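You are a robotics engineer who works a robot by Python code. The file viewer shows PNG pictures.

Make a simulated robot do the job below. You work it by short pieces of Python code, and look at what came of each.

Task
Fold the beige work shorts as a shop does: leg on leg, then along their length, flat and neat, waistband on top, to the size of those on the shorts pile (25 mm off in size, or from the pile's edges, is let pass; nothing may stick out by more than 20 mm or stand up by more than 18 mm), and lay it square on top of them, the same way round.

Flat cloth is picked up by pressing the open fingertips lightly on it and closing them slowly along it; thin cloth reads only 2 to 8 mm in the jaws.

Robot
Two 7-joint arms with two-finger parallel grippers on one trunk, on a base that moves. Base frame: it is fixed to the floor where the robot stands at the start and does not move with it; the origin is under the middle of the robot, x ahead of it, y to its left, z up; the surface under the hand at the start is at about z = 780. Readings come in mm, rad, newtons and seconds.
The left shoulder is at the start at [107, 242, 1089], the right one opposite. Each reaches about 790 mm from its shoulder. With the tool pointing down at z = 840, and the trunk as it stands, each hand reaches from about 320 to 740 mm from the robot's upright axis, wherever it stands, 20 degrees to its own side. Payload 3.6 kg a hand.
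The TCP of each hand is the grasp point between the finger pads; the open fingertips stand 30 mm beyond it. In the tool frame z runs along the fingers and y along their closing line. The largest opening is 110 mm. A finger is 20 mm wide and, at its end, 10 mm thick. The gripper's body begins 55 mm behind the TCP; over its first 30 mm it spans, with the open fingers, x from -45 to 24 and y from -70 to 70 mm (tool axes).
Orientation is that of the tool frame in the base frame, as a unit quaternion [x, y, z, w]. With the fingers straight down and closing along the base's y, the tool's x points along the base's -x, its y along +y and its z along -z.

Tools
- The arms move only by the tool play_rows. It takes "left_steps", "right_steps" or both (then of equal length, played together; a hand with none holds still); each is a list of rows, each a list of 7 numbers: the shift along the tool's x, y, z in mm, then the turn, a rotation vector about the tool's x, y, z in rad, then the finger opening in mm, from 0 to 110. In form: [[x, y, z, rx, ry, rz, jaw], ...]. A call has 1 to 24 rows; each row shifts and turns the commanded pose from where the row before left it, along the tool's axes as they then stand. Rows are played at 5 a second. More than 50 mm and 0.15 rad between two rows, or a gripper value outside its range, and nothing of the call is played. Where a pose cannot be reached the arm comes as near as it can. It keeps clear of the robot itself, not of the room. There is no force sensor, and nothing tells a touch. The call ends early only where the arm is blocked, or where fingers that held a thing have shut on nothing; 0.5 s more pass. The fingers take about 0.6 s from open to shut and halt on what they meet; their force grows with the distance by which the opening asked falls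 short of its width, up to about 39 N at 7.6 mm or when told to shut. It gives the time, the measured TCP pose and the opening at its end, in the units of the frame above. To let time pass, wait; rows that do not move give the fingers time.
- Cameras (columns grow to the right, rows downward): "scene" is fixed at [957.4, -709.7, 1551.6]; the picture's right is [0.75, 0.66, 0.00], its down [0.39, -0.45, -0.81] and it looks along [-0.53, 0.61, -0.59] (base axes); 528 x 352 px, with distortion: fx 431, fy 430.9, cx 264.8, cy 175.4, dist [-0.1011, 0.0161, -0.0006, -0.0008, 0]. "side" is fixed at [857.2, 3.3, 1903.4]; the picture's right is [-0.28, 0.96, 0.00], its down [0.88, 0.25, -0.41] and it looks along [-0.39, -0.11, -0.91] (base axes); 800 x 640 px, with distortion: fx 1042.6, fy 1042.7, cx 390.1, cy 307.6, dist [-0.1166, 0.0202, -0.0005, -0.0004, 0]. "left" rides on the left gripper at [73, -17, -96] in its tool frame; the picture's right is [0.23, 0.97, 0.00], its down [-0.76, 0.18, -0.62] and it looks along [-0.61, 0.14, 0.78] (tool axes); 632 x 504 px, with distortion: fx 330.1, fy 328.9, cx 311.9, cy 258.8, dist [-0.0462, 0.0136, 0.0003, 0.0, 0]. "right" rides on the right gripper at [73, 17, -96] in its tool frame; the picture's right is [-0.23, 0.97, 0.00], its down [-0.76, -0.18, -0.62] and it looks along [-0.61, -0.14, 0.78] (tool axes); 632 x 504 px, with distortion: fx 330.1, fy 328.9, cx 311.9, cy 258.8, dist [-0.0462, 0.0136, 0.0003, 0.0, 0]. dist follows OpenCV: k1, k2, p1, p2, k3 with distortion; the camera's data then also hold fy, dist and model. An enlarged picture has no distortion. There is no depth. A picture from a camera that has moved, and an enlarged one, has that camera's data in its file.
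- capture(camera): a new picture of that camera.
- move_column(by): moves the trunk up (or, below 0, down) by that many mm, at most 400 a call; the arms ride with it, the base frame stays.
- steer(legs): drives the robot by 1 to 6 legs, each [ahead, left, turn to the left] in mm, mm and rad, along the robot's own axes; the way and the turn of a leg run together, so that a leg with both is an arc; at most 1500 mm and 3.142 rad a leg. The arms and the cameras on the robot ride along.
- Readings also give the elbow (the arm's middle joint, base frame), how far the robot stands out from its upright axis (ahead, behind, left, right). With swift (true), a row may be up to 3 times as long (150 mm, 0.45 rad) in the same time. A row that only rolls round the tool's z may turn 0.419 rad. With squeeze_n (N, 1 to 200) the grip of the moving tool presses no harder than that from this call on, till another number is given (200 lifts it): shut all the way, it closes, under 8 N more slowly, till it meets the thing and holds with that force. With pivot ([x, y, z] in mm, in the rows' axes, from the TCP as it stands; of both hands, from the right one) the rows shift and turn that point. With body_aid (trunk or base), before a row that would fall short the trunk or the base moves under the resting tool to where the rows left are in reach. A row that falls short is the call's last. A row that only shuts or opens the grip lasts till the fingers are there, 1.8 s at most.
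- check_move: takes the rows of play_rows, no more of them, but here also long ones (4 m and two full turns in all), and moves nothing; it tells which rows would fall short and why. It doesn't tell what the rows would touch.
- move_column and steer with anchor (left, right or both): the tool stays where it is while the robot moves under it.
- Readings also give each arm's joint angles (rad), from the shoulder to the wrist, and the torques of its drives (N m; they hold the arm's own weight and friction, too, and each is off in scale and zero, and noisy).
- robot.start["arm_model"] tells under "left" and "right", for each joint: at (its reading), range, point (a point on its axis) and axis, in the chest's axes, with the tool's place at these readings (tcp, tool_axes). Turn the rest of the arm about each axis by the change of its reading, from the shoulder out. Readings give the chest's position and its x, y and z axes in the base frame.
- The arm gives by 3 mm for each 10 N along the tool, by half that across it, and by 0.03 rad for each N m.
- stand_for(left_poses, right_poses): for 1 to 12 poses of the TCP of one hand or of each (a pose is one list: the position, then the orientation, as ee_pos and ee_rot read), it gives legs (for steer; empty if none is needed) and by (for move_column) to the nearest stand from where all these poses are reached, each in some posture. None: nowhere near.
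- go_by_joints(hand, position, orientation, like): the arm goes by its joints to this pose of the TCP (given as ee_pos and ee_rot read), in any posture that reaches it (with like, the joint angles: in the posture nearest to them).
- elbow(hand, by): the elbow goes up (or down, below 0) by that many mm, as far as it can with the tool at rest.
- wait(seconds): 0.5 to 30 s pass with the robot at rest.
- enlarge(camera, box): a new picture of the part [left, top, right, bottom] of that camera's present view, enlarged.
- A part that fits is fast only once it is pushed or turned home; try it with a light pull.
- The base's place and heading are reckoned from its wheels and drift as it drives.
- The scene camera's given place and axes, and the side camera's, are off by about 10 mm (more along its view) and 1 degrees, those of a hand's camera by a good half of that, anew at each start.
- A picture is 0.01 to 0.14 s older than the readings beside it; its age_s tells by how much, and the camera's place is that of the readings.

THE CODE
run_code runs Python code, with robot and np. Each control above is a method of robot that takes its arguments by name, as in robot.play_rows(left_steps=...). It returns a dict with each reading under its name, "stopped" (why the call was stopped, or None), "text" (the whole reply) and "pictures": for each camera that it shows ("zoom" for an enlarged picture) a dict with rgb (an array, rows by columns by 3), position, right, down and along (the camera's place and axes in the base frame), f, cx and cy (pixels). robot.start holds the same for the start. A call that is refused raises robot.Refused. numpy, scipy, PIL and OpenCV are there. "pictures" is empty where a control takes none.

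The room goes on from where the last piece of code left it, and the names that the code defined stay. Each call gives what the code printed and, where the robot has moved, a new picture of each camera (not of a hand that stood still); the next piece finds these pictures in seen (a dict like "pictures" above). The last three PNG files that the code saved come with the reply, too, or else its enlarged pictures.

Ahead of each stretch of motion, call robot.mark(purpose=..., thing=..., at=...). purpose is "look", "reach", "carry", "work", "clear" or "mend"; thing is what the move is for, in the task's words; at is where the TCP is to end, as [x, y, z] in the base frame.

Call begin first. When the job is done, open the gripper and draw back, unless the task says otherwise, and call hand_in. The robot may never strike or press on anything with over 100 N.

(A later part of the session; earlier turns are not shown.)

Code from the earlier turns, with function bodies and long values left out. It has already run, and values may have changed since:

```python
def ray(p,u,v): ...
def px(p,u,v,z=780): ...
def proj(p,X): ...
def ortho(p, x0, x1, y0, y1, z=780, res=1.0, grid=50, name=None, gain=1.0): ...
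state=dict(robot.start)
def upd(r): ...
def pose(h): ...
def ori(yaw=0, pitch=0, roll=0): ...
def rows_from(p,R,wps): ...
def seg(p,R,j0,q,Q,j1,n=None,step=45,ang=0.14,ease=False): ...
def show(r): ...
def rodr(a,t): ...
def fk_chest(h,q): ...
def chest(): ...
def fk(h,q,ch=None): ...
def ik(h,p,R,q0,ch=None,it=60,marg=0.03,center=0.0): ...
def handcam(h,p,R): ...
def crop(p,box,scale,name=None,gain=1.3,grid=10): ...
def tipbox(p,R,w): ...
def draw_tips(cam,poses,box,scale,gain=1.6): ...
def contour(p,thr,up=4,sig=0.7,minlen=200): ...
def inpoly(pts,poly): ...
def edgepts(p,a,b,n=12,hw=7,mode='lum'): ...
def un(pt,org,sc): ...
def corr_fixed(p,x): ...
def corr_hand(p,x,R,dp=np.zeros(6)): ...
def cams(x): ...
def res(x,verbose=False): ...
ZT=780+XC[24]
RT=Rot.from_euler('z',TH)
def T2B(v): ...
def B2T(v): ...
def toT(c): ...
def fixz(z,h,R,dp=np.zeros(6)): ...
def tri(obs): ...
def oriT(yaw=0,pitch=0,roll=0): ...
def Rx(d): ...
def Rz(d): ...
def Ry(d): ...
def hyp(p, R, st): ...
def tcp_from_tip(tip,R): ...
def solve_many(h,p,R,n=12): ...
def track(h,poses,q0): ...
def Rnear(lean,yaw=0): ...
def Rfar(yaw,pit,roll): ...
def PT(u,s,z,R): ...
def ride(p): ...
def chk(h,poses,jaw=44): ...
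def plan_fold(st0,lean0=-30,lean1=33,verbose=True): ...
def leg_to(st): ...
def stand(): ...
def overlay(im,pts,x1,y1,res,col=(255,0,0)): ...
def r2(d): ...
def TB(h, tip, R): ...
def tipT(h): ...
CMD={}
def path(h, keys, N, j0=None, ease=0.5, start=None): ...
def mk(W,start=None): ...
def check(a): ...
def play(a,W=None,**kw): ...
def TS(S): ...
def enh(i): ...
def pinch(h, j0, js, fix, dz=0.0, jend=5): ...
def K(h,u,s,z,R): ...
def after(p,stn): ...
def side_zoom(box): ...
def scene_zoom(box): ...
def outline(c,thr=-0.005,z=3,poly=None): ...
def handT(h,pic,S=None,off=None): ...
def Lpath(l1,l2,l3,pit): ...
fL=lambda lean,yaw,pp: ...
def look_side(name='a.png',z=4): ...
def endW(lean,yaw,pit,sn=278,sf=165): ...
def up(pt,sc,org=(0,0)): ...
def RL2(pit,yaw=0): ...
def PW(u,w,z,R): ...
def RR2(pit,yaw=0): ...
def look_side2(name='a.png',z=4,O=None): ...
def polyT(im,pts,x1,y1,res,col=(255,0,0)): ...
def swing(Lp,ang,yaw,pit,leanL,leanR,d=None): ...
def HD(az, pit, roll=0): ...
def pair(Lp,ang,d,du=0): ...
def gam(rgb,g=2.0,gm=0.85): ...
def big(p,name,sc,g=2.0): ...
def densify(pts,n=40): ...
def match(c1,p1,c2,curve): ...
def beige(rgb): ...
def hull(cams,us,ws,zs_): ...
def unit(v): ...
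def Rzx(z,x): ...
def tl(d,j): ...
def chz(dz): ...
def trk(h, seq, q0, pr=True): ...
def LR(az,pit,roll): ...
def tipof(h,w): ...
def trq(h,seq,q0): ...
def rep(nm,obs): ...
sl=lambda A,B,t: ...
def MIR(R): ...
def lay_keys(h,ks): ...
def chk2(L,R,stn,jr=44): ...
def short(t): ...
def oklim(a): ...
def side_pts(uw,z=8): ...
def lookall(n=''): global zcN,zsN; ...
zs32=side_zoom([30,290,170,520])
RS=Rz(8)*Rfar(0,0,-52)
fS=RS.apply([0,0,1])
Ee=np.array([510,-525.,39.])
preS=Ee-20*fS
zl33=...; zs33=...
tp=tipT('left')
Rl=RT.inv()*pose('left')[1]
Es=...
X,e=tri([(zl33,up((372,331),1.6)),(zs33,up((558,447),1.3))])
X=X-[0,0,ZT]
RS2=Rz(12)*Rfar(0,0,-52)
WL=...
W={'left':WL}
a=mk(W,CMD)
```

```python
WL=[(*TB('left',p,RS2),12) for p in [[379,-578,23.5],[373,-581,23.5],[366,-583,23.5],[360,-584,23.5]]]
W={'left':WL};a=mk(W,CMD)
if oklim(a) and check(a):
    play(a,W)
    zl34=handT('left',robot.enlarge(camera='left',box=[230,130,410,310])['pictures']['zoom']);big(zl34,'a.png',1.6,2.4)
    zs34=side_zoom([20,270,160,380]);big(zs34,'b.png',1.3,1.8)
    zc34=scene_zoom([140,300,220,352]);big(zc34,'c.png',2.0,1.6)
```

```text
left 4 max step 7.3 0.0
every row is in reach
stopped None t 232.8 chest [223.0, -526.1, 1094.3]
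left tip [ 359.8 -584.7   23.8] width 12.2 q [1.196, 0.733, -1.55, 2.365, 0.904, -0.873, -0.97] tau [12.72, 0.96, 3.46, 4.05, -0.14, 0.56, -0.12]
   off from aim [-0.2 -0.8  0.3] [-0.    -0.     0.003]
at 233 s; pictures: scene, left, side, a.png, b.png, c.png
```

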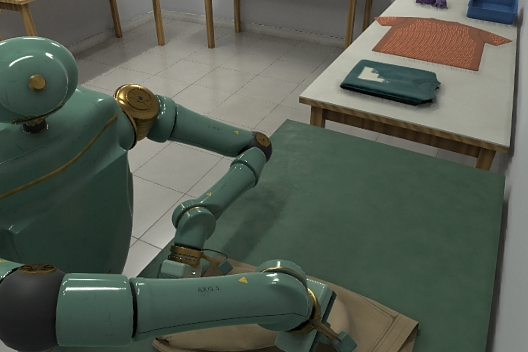

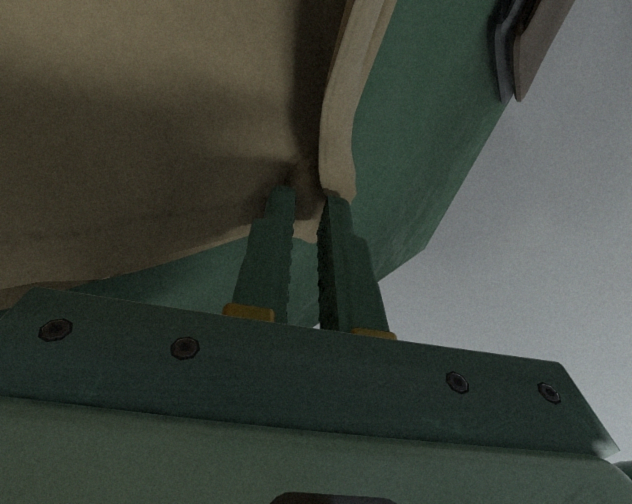

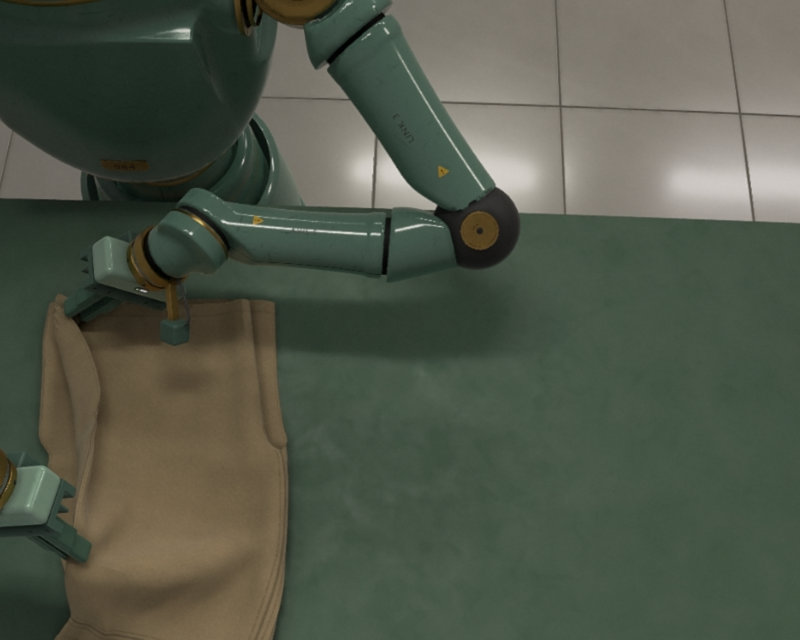

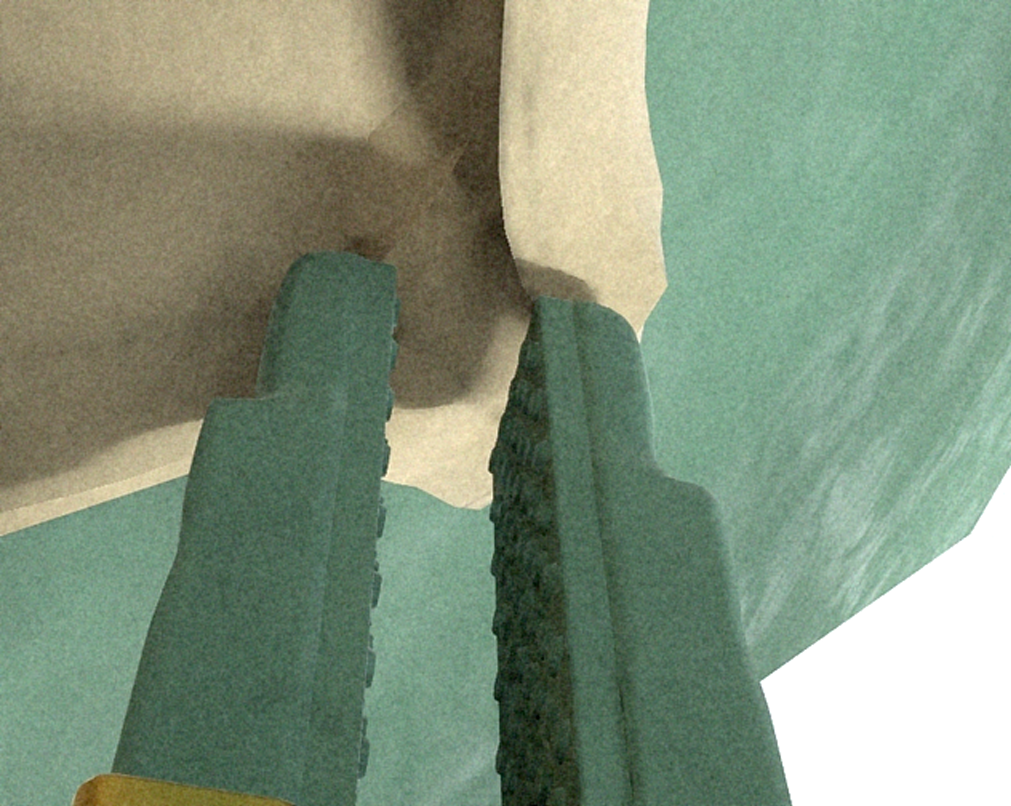

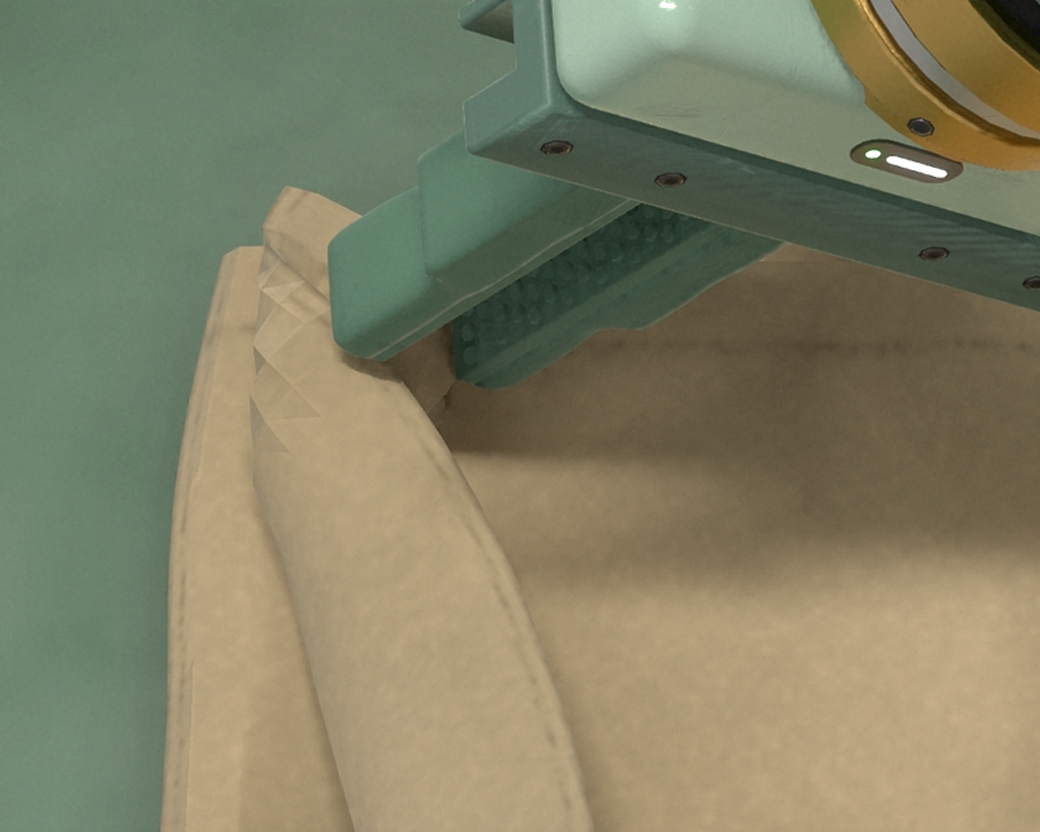

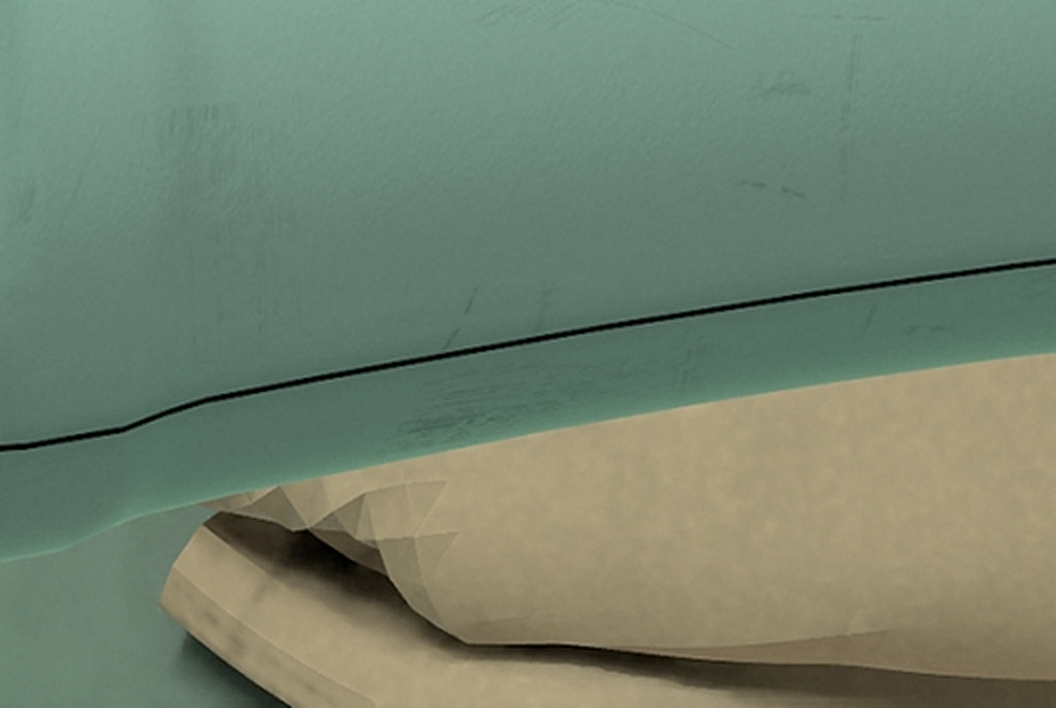

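```python
l35=handT('left',robot.enlarge(camera='left',box=[230,0,450,240])['pictures']['zoom']);big(l35,'a.png',1.6,2.4)
s35=side_zoom([20,280,200,500]);big(s35,'b.png',1.3,1.8)
```

```text
at 233 s; pictures: a.png, b.png
```

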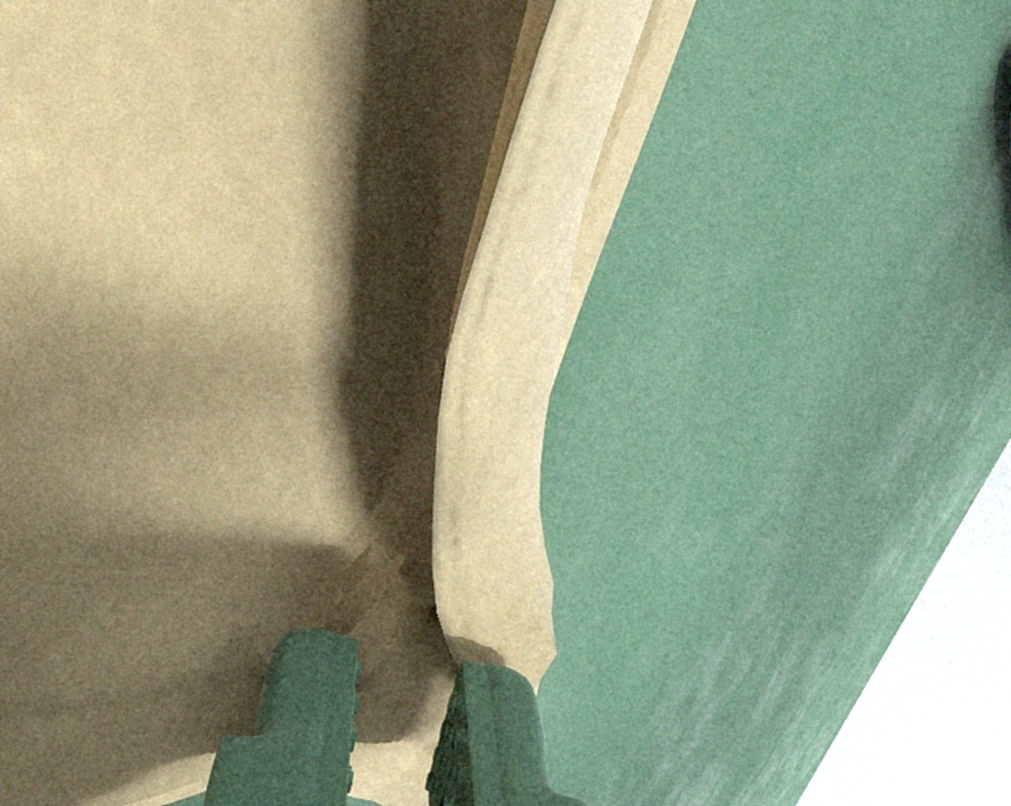

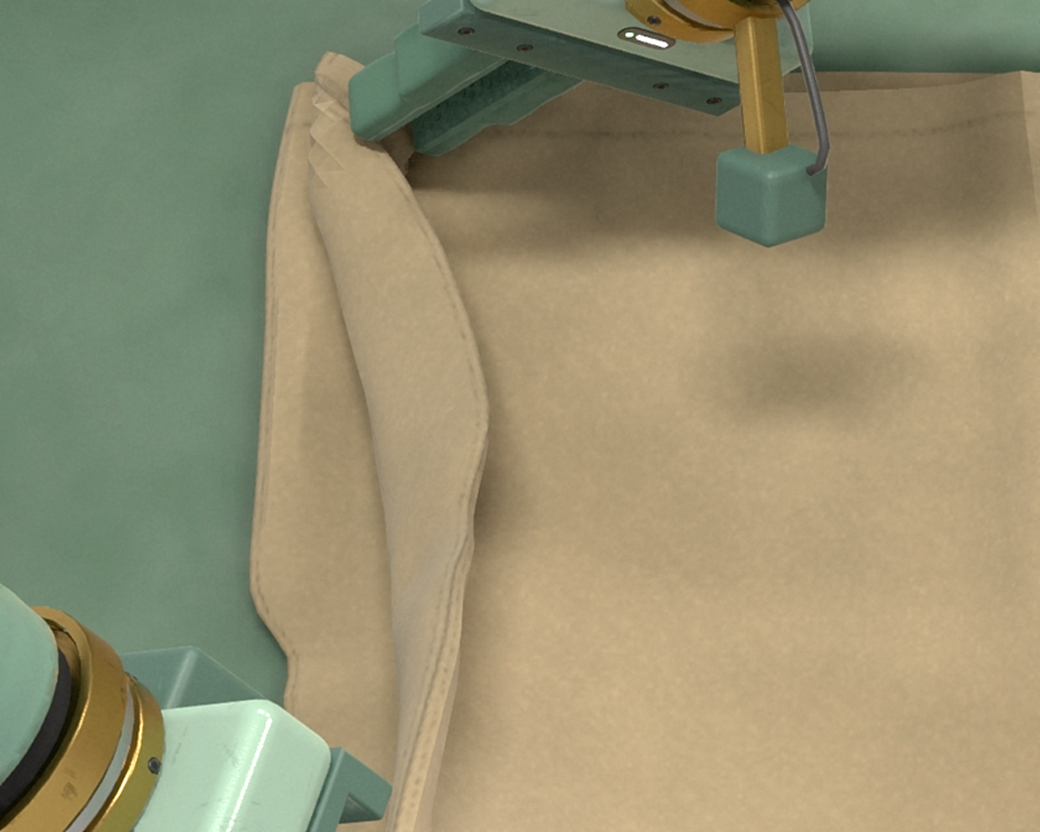

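```python
Es=densify([up(p,1.3) for p in [(383,147),(405,180),(440,250),(470,330),(487,420),(478,490),(470,550),(450,640)]],20)
for p in [(452,650),(437,600),(433,530),(438,430),(448,350),(480,240),(515,120),(552,5)]:
    e,X,q=match(l35,up(p,1.6),s35,Es);X=X-[0,0,ZT];print('edge',X.round(),round(e,1),(q*1.3).round())
Fs=densify([up(p,1.3) for p in [(315,80),(310,150),(312,200),(340,300),(370,410),(385,520),(393,620)]],20)
for p in [(555,655),(552,580),(541,470),(560,370),(590,190),(630,60)]:
    e,X,q=match(l35,up(p,1.6),s35,Fs);X=X-[0,0,ZT];print('fold',X.round(),round(e,1))
for nm,a,b in [('low pad',(359,645),(412,150)),('up pad',(463,662),(372,143))]:
    X,e=tri([(l35,up(a,1.6)),(s35,up(b,1.3))]);X=X-[0,0,ZT];print(nm,X.round(),e,(RT.inv()*pose('left')[1]).inv().apply(X-tipT('left')).round())
```

```text
edge [ 371. -587.   25.] 6.9 [383. 147.]
edge [ 376. -584.   22.] 0.3 [393. 162.]
edge [ 385. -577.   22.] 0.8 [410. 190.]
edge [ 396. -570.   22.] 1.9 [428. 225.]
edge [ 404. -565.   23.] 1.7 [438. 246.]
edge [ 414. -560.   26.] 1.7 [449. 274.]
edge [ 423. -555.   28.] 3.4 [459. 302.]
edge [ 430. -551.   31.] 3.4 [467. 322.]
fold [ 371. -608.   31.] 1.8
fold [ 380. -608.   26.] 1.2
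fold [ 393. -606.   18.] 2.3
fold [ 406. -601.   18.] 1.3
fold [ 425. -593.   17.] 1.0
fold [ 436. -587.   19.] 1.3
low pad [ 367. -581.   15.] [np.float64(5.7), np.float64(2.8)] [ 8. -8.  4.]
up pad [ 370. -590.   26.] [np.float64(6.0), np.float64(3.1)] [8. 6. 5.]
at 233 s; pictures: none, as the robot has not moved
```

```python
RS3=Rz(16)*Rfar(0,0,-54)
WL=[(*TB('left',p,R),j) for p,R,j in [([364,-581,23.5],RS2,16),([374,-582,23],RS2,16),([387,-582,23],RS3,16),([400,-582,23],RS3,16),([411,-582,23],RS3,16),([417,-583,23.5],RS3,13),([417,-583,23.5],RS3,0)]]
W={'left':WL};a=mk(W,CMD)
if oklim(a) and check(a):
    robot.mark(purpose='mend',thing='beige work shorts (grip the side seam near the hem)',at=list(WL[-1][0]))
    play(a,W)
    zl34=handT('left',robot.enlarge(camera='left',box=[230,130,410,310])['pictures']['zoom']);big(zl34,'a.png',1.6,2.4)
    zs34=side_zoom([20,280,180,410]);big(zs34,'b.png',1.3,1.8)
```

```text
left 7 max step 13.0 0.078
every row is in reach
stopped None t 235.4 chest [223.0, -526.1, 1094.3]
left tip [ 417.  -583.6   23.6] width 0.0 q [1.248, 0.724, -1.531, 2.218, 0.965, -0.747, -1.052] tau [14.55, 0.46, 3.81, 3.9, -0.16, 0.54, -0.04]
   off from aim [ 0.1 -0.7  0.2] [ 0.002  0.005 -0.   ]
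at 235 s; pictures: scene, left, side, a.png, b.png
```

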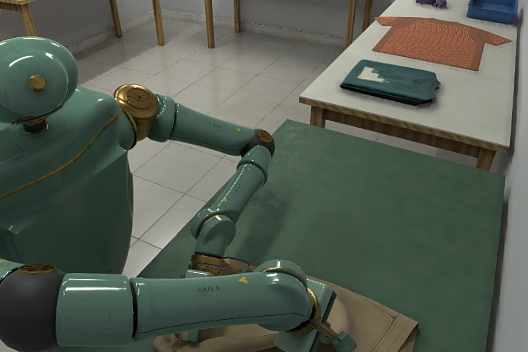

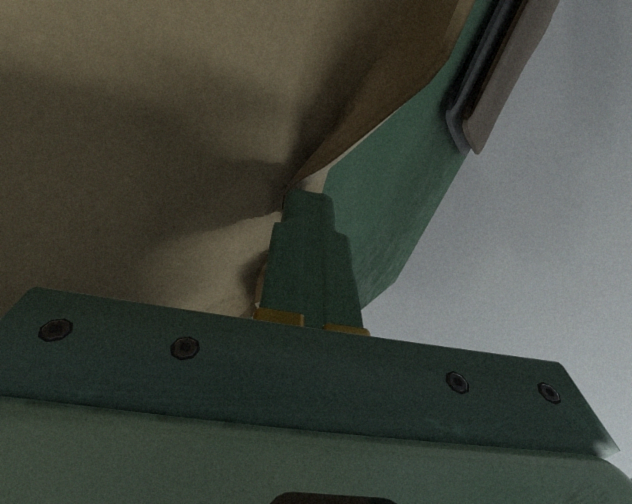

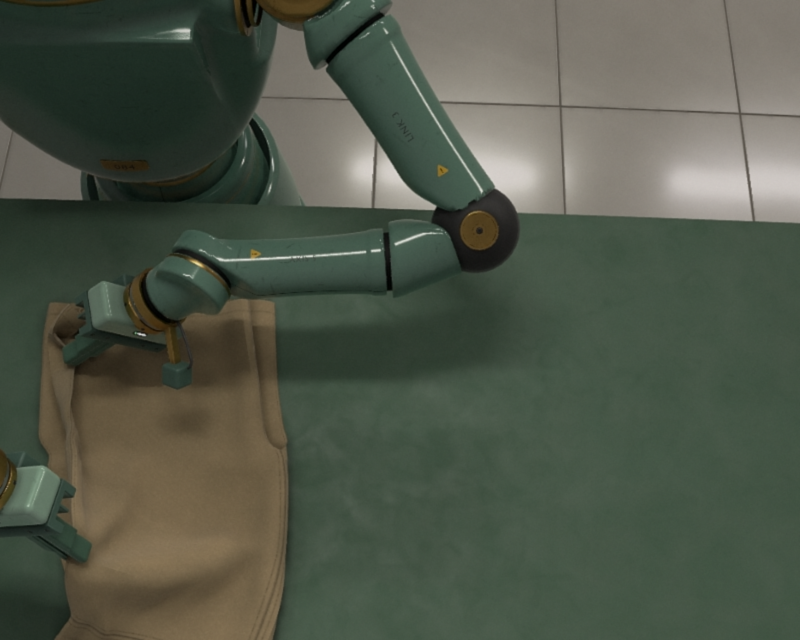

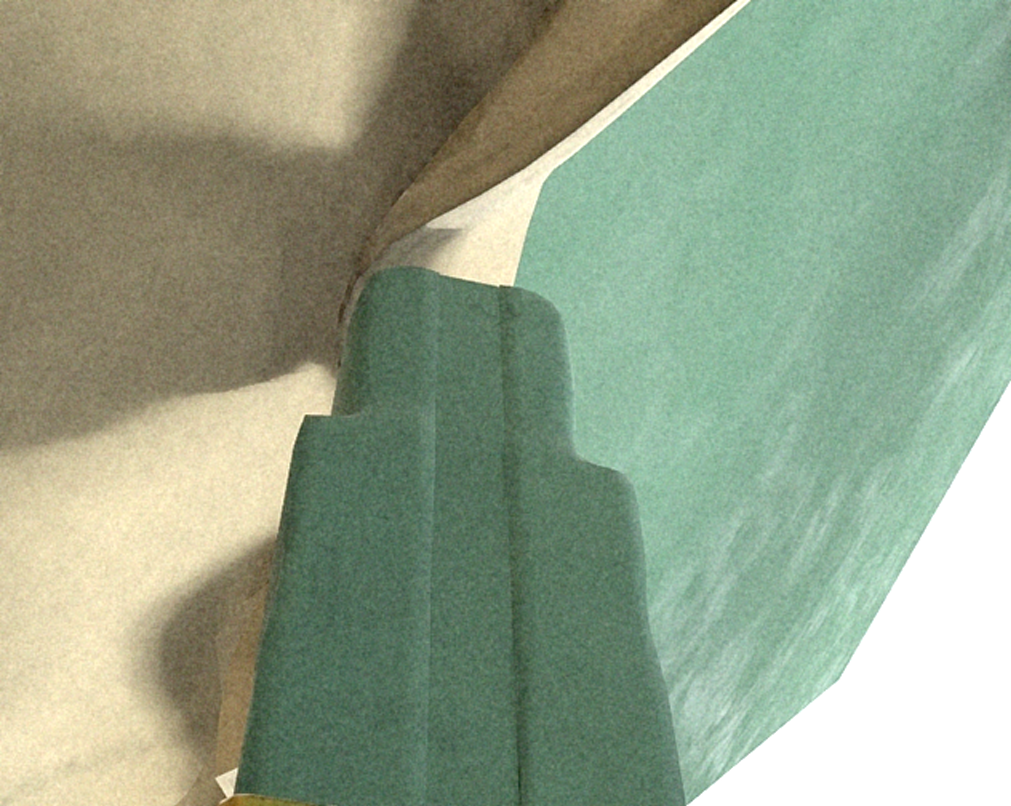

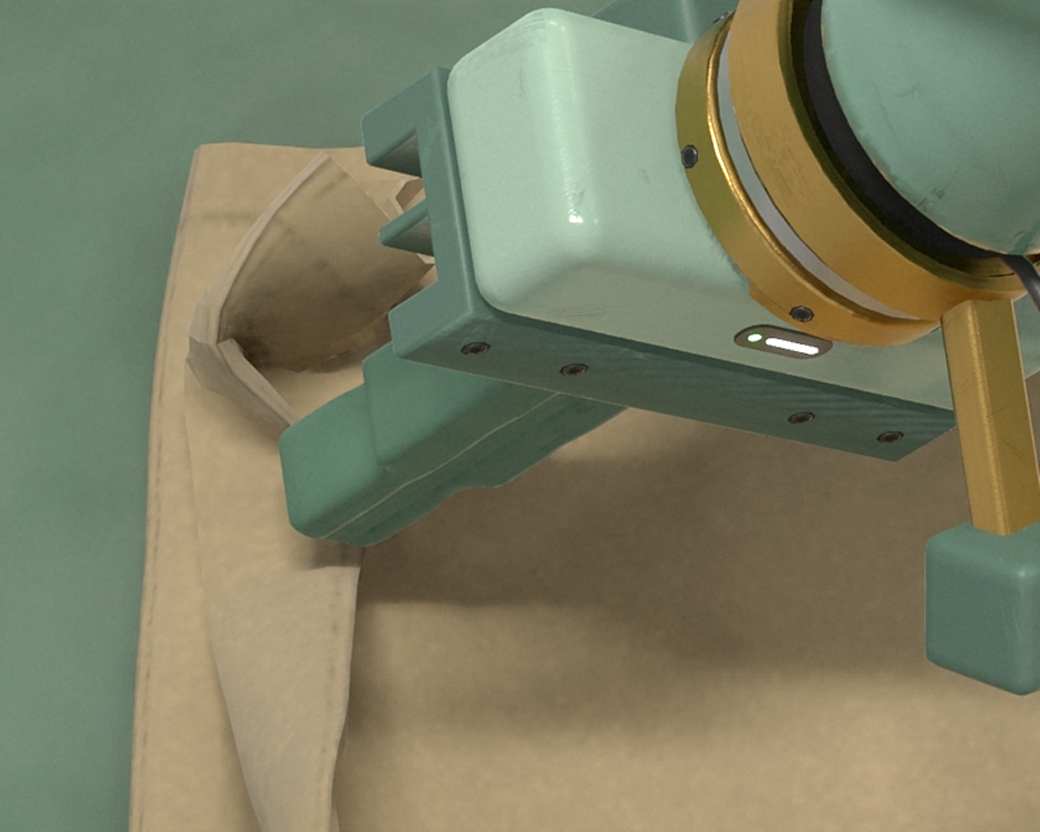

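```python
RS4=Rz(8)*Rfar(0,0,-30)
W={'left':path('left',[(0.45,*TB('left',[416,-560,46],sl(RS3,RS4,0.35)),16),(1,*TB('left',[400,-552,78],RS4),36)],6,j0=0,start=CMD['left'],ease=0.5)}
a=mk(W,CMD)
if oklim(a) and check(a):
    play(a,W)
    l36=handT('left',robot.enlarge(camera='left',box=[230,30,490,330])['pictures']['zoom']);big(l36,'a.png',1.6,2.4)
    s36=side_zoom([20,280,200,480]);big(s36,'b.png',1.3,1.8)
    c36=scene_zoom([140,290,250,352]);big(c36,'c.png',2.0,1.6)
```

```text
left 6 max step 14.4 0.106
every row is in reach
stopped None t 237.2 chest [223.0, -526.0, 1094.3]
left tip [ 399.7 -552.5   78.5] width 36.0 q [1.744, 0.618, -1.637, 2.258, 1.663, -1.196, -0.993] tau [16.87, 0.29, 4.31, 1.55, 0.01, 0.24, -0.02]
   off from aim [-0.3 -0.6  0.6] [0.003 0.003 0.002]
at 237 s; pictures: scene, left, side, a.png, b.png, c.png
```

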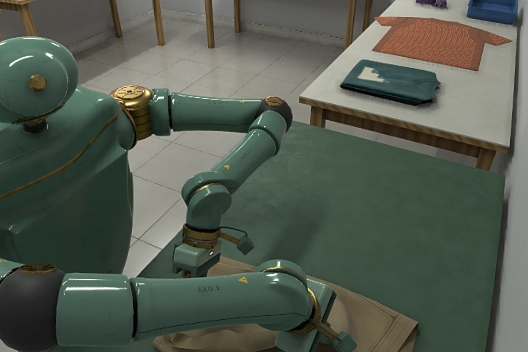

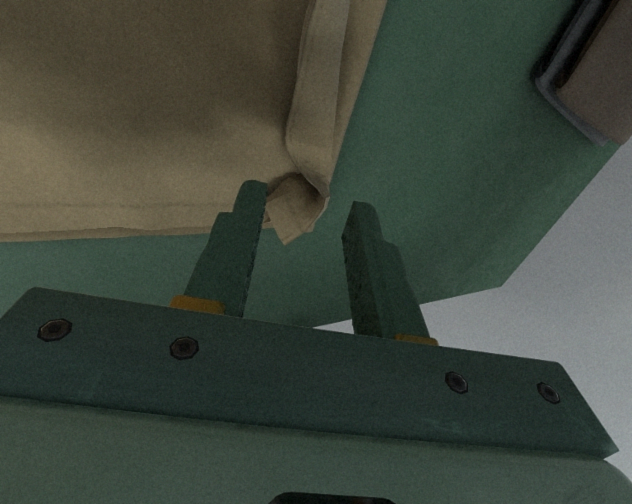

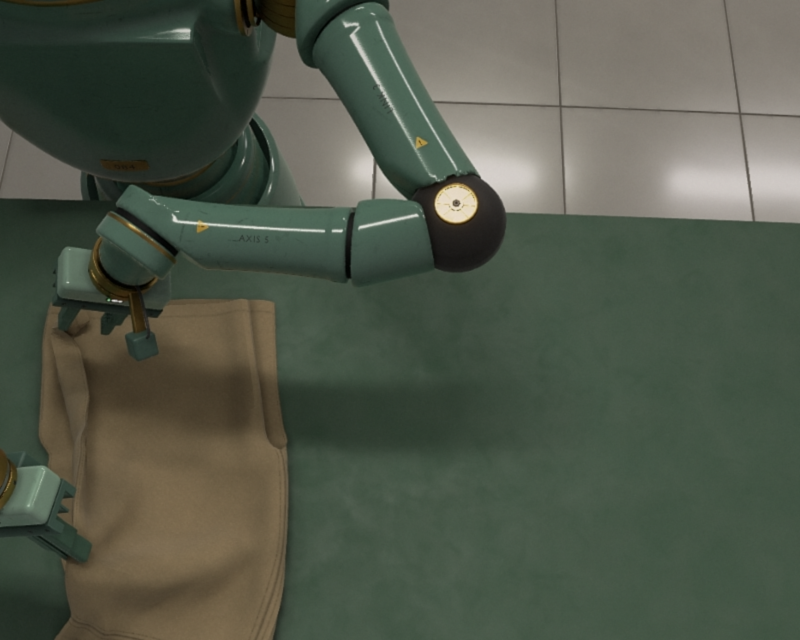

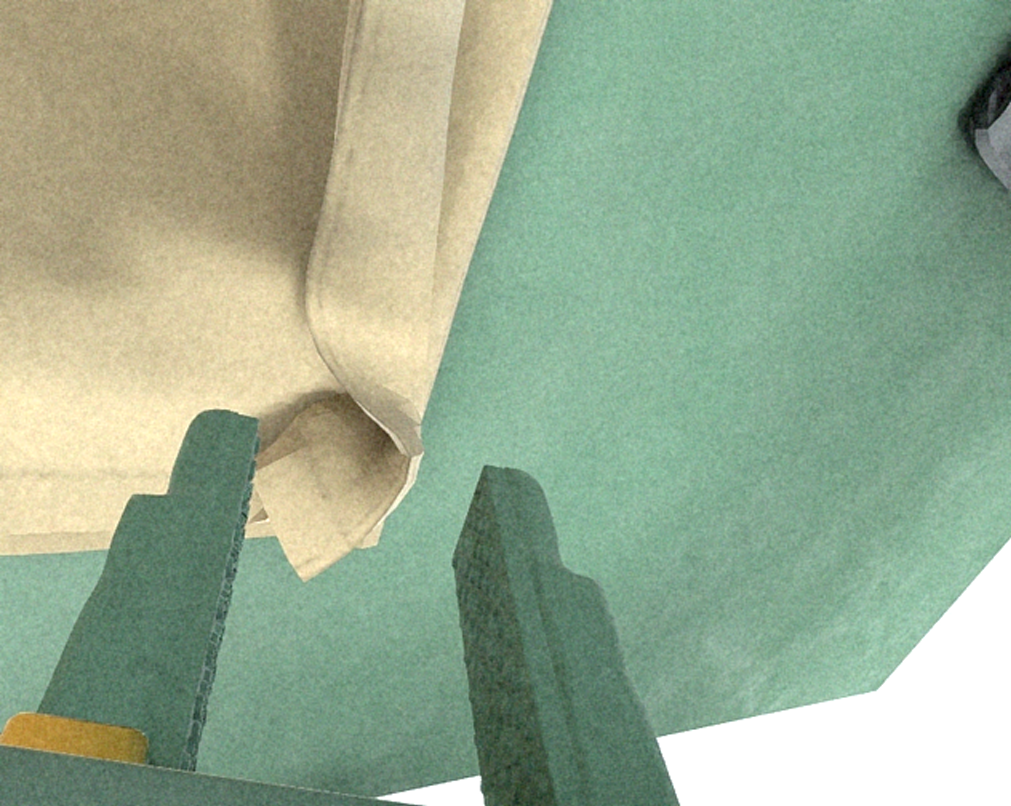

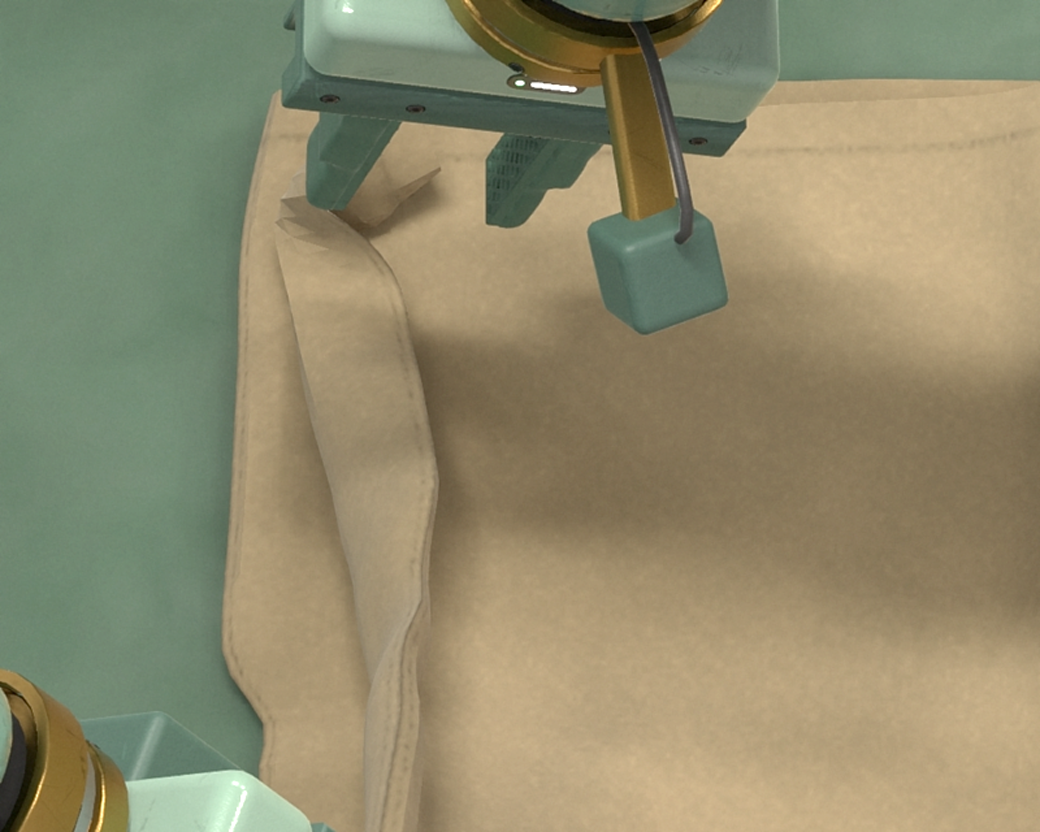

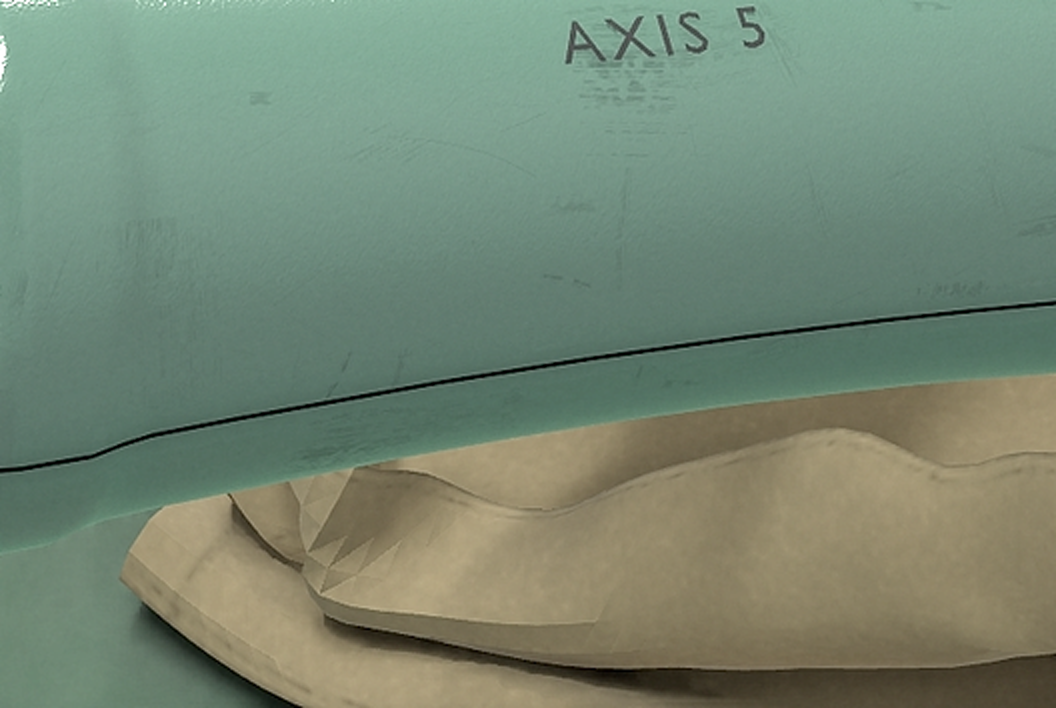

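```python
def T3(nm,obs):
    X,e=tri(obs);X=X-[0,0,ZT];print(nm,X.round(),[float(x) for x in e]);return X
Pc=T3('corner',[(l36,up((305,580),1.6)),(zs34,up((325,155),1.3))])
Ps=T3('spike',[(l36,up((255,468),1.6)),(s36,up((440,170),1.3))])
Pk=T3('kink',[(l36,up((416,457),1.6)),(s36,up((281,200),1.3))])
Pk2=T3('kink(34)',[(l36,up((412,458),1.6)),(zs34,up((218,342),1.3))])
Pb=T3('base',[(l36,up((335,397),1.6)),(s36,up((368,228),1.3))])
Es=densify([up(p,1.3) for p in [(340,220),(385,262),(410,330),(428,420),(438,485),(430,560),(420,610),(395,650)]],20)
for p in [(345,390),(315,345),(306,290),(325,200),(337,120),(348,20)]:
    e,X,q=match(l36,up(p,1.6),s36,Es);X=X-[0,0,ZT];print('edge',X.round(),round(e,1),(q*1.3).round())
for p in [(530,512),(650,480),(830,430),(950,467)]:
    e,X,q=match(c36,up(p,2.0),s36,Es);X=X-[0,0,ZT];print('edge(scene)',X.round(),round(e,1),(q*1.3).round())
print(l36['position']-[0,0,ZT])
```

```text
corner [ 349. -589.   29.] [17.3, 30.8]
spike [ 368. -570.   14.] [3.3, 3.5]
kink [ 380. -611.   21.] [6.6, 7.3]
kink(34) [ 384. -607.   23.] [14.6, 24.7]
base [ 384. -590.    6.] [0.3, 0.2]
edge [ 385. -594.    4.] 0.5 [356. 235.]
edge [ 393. -586.   -4.] 0.8 [387. 269.]
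edge [ 405. -580.   -6.] 0.4 [404. 313.]
edge [ 429. -568.   11.] 1.5 [419. 375.]
edge [ 445. -561.   17.] 1.8 [428. 420.]
edge [ 460. -556.   21.] 0.6 [435. 469.]
edge(scene) [ 414. -573.   14.] 1.1 [406. 320.]
edge(scene) [ 438. -562.   27.] 1.4 [421. 384.]
edge(scene) [ 472. -546.   48.] 0.4 [437. 478.]
edge(scene) [ 499. -544.   51.] 0.9 [427. 572.]
[ 460.869 -466.048  179.577]
at 237 s; pictures: none, as the robot has not moved
```

```python
RS5=Rz(10)*Rfar(0,0,-46);f5=RS5.apply([0,0,1]);E5=np.array([470,-547.,47.])
W={'left':path('left',[(0.55,*TB('left',[445,-533,72],sl(RS4,RS5,0.7)),34),(1,*TB('left',E5-12*f5,RS5),32)],6,j0=36,start=CMD['left'],ease=0.6)}
a=mk(W,CMD)
if oklim(a) and check(a):
    robot.mark(purpose='mend',thing='beige work shorts (grip the side seam on the leg)',at=list(TB('left',E5+24*f5,RS5)[0]))
    play(a,W)
    l37=handT('left',robot.enlarge(camera='left',box=[210,90,430,310])['pictures']['zoom']);big(l37,'a.png',1.6,2.4)
    tp=tipT('left');Rl=RT.inv()*pose('left')[1]
    s37=side_zoom([20,330,180,480]);big(s37,'b.png',1.3,1.8)
```

```text
left 6 max step 18.6 0.075
every row is in reach
stopped None t 238.8 chest [223.1, -526.3, 1094.3]
left tip [ 468.2 -539.    55.4] width 32.9 q [1.489, 0.778, -1.525, 2.073, 1.614, -0.843, -1.511] tau [16.81, 1.45, 5.04, 2.87, -0.08, 0.68, -0.18]
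   off from aim [-0.2 -0.5  0.1] [-0.     0.001 -0.002]
at 239 s; pictures: scene, left, side, a.png, b.png
```

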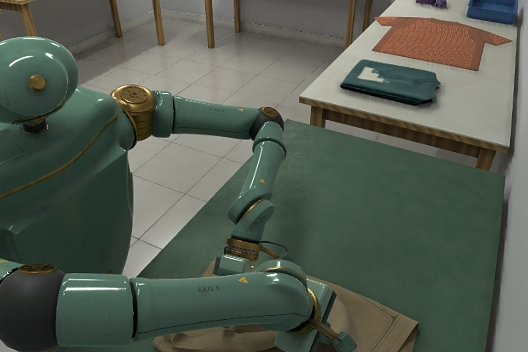

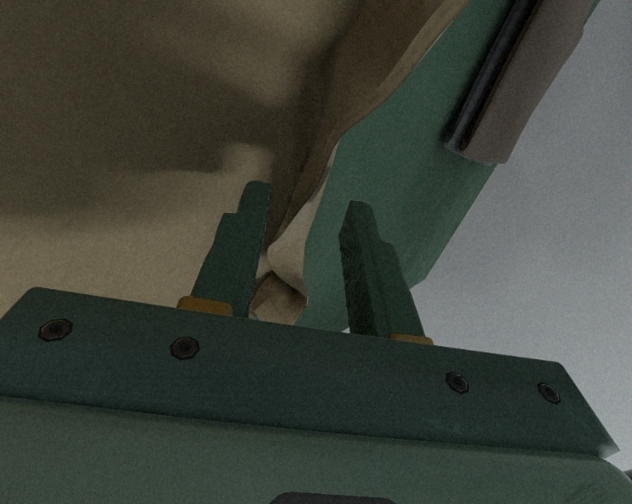

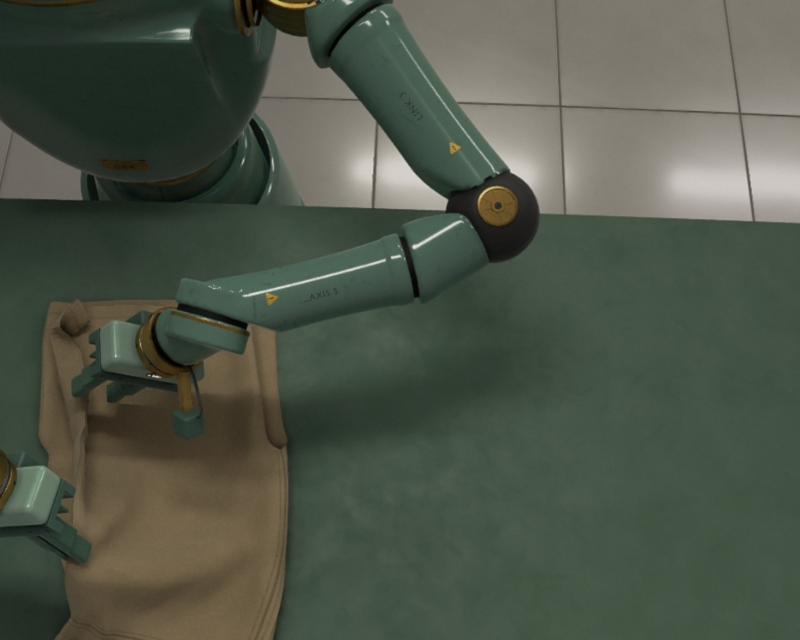

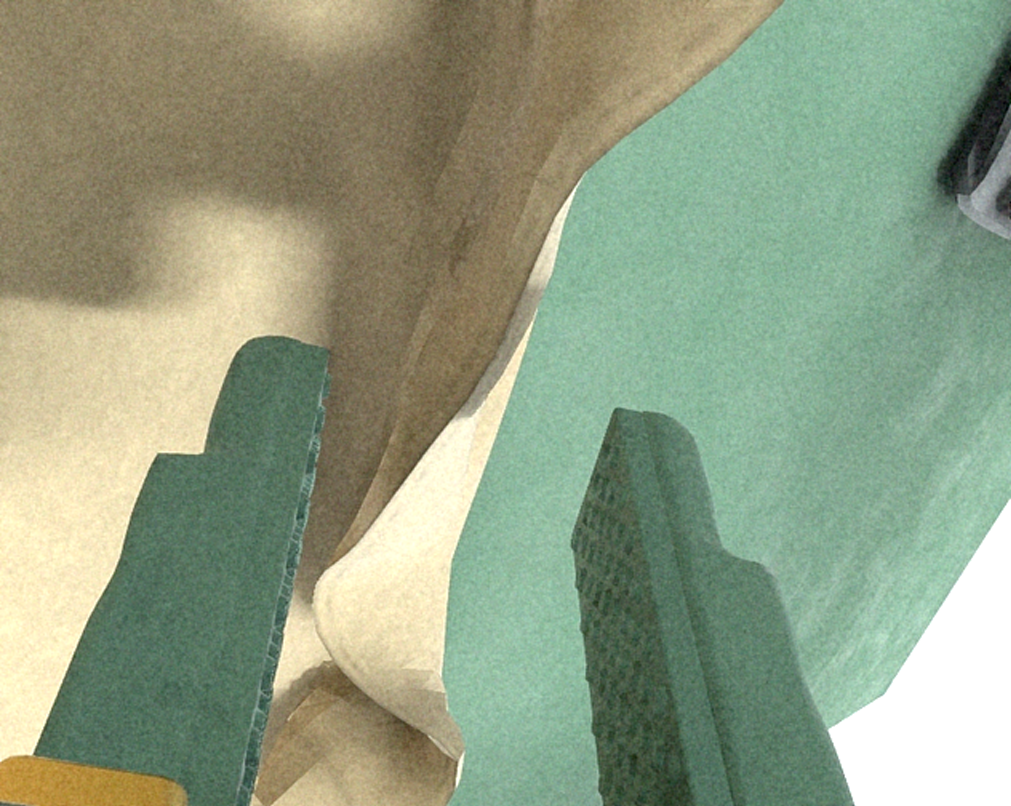

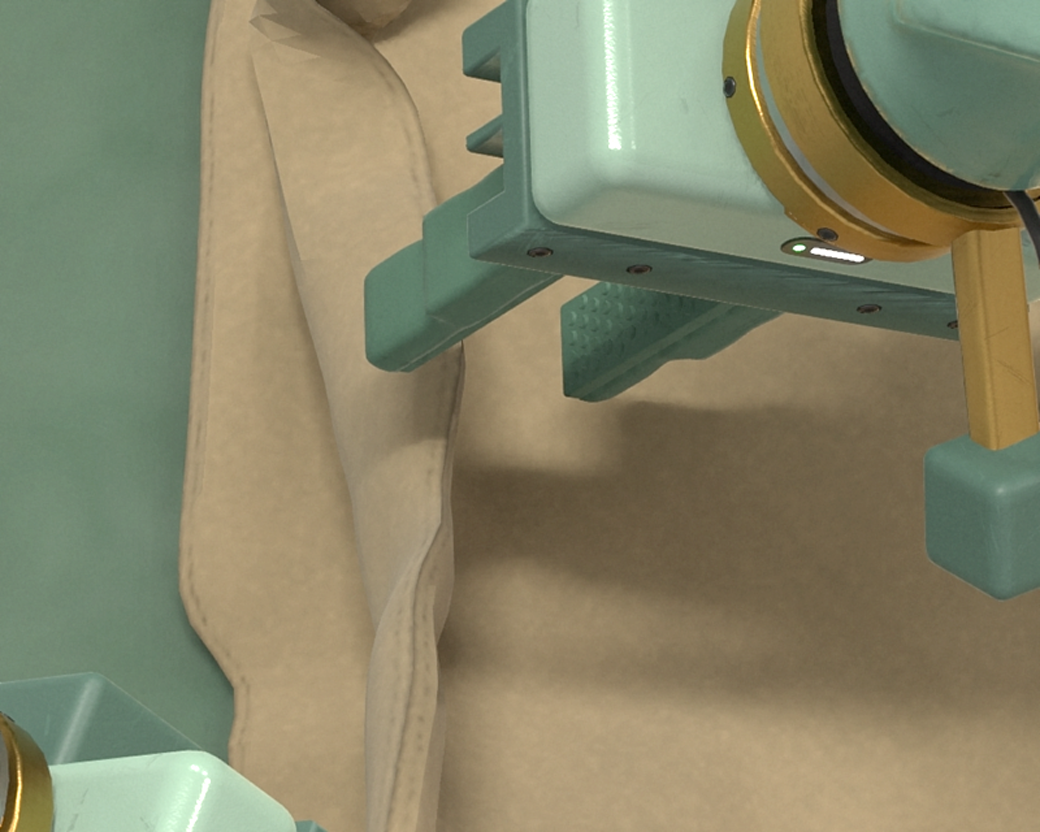

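```python
t0=tipof('left',CMD['left'])
WL=[(*TB('left',t0+d*f5,RS5),j) for d,j in [(14,32),(28,30),(36,26),(37,16),(37,0)]]
W={'left':WL};a=mk(W,CMD)
if oklim(a) and check(a):
    play(a,W)
    if state['left_width']>2:
        W={'left':path('left',[(0.5,*TB('left',[480,-552,84],Rz(10)*Rfar(0,4,-20)),0),(1,*TB('left',[492,-515,135],Rz(10)*Rfar(0,8,12)),0)],12,j0=0,start=CMD['left'],ease=0.6),
           'right':path('right',[(0.5,*TB('right',[668,-488,114],Rfar(0,16,31)),0),(1,*TB('right',[684,-462,112],Rfar(0,18,36)),0)],12,j0=0,start=CMD['right'],ease=0.6)}
        print([round(np.linalg.norm(tipof('right',r)-tipof('left',l))) for l,r in zip(W['left'],W['right'])])
        a=mk(W,CMD)
        if oklim(a) and check(a):
            robot.mark(purpose='mend',thing='beige work shorts (turn the side seam out and lay it on the lower one)',at=list(TB('left',[498,-586,24],Rfar(0,8,35))[0]))
            play(a,W)
    lookall()
```

```text
left 5 max step 14.0 0.0
every row is in reach
stopped None t 240.4 chest [223.0, -526.1, 1094.3]
left tip [ 473.1 -565.5   29.8] width 2.5 q [1.438, 0.681, -1.541, 1.995, 1.524, -0.819, -1.485] tau [17.84, -0.21, 4.52, 2.81, -0.03, 0.52, -0.05]
   off from aim [ 0.1 -0.8  0.2] [-0.001  0.003 -0.003]
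[207, 206, 205, 203, 202, 201, 200, 200, 199, 200, 200, 201]
left 12 max step 13.2 0.119
right 12 max step 5.9 0.021
every row is in reach
stopped None t 243.3 chest [223.0, -526.1, 1094.3]
left tip [ 492.1 -515.9  135.5] width 2.5 q [2.178, 0.159, -1.857, 1.682, 2.365, -1.855, -0.951] tau [20.63, 1.74, 4.22, -0.18, 0.06, -0.22, -0.13]
   off from aim [ 0.  -0.8  0.5] [-0.001 -0.002 -0.002]
right tip [ 683.6 -462.7  112.6] width 2.9 q [2.009, 0.026, -2.063, 1.004, -1.098, 0.712, 0.658] tau [19.24, 1.09, 5.51, -4.12, 0.0, -0.8, -0.15]
   off from aim [-0.4 -0.6  0.6] [-0.003  0.001 -0.003]
at 244 s; pictures: scene, right, left, side, a.png, c.png
```

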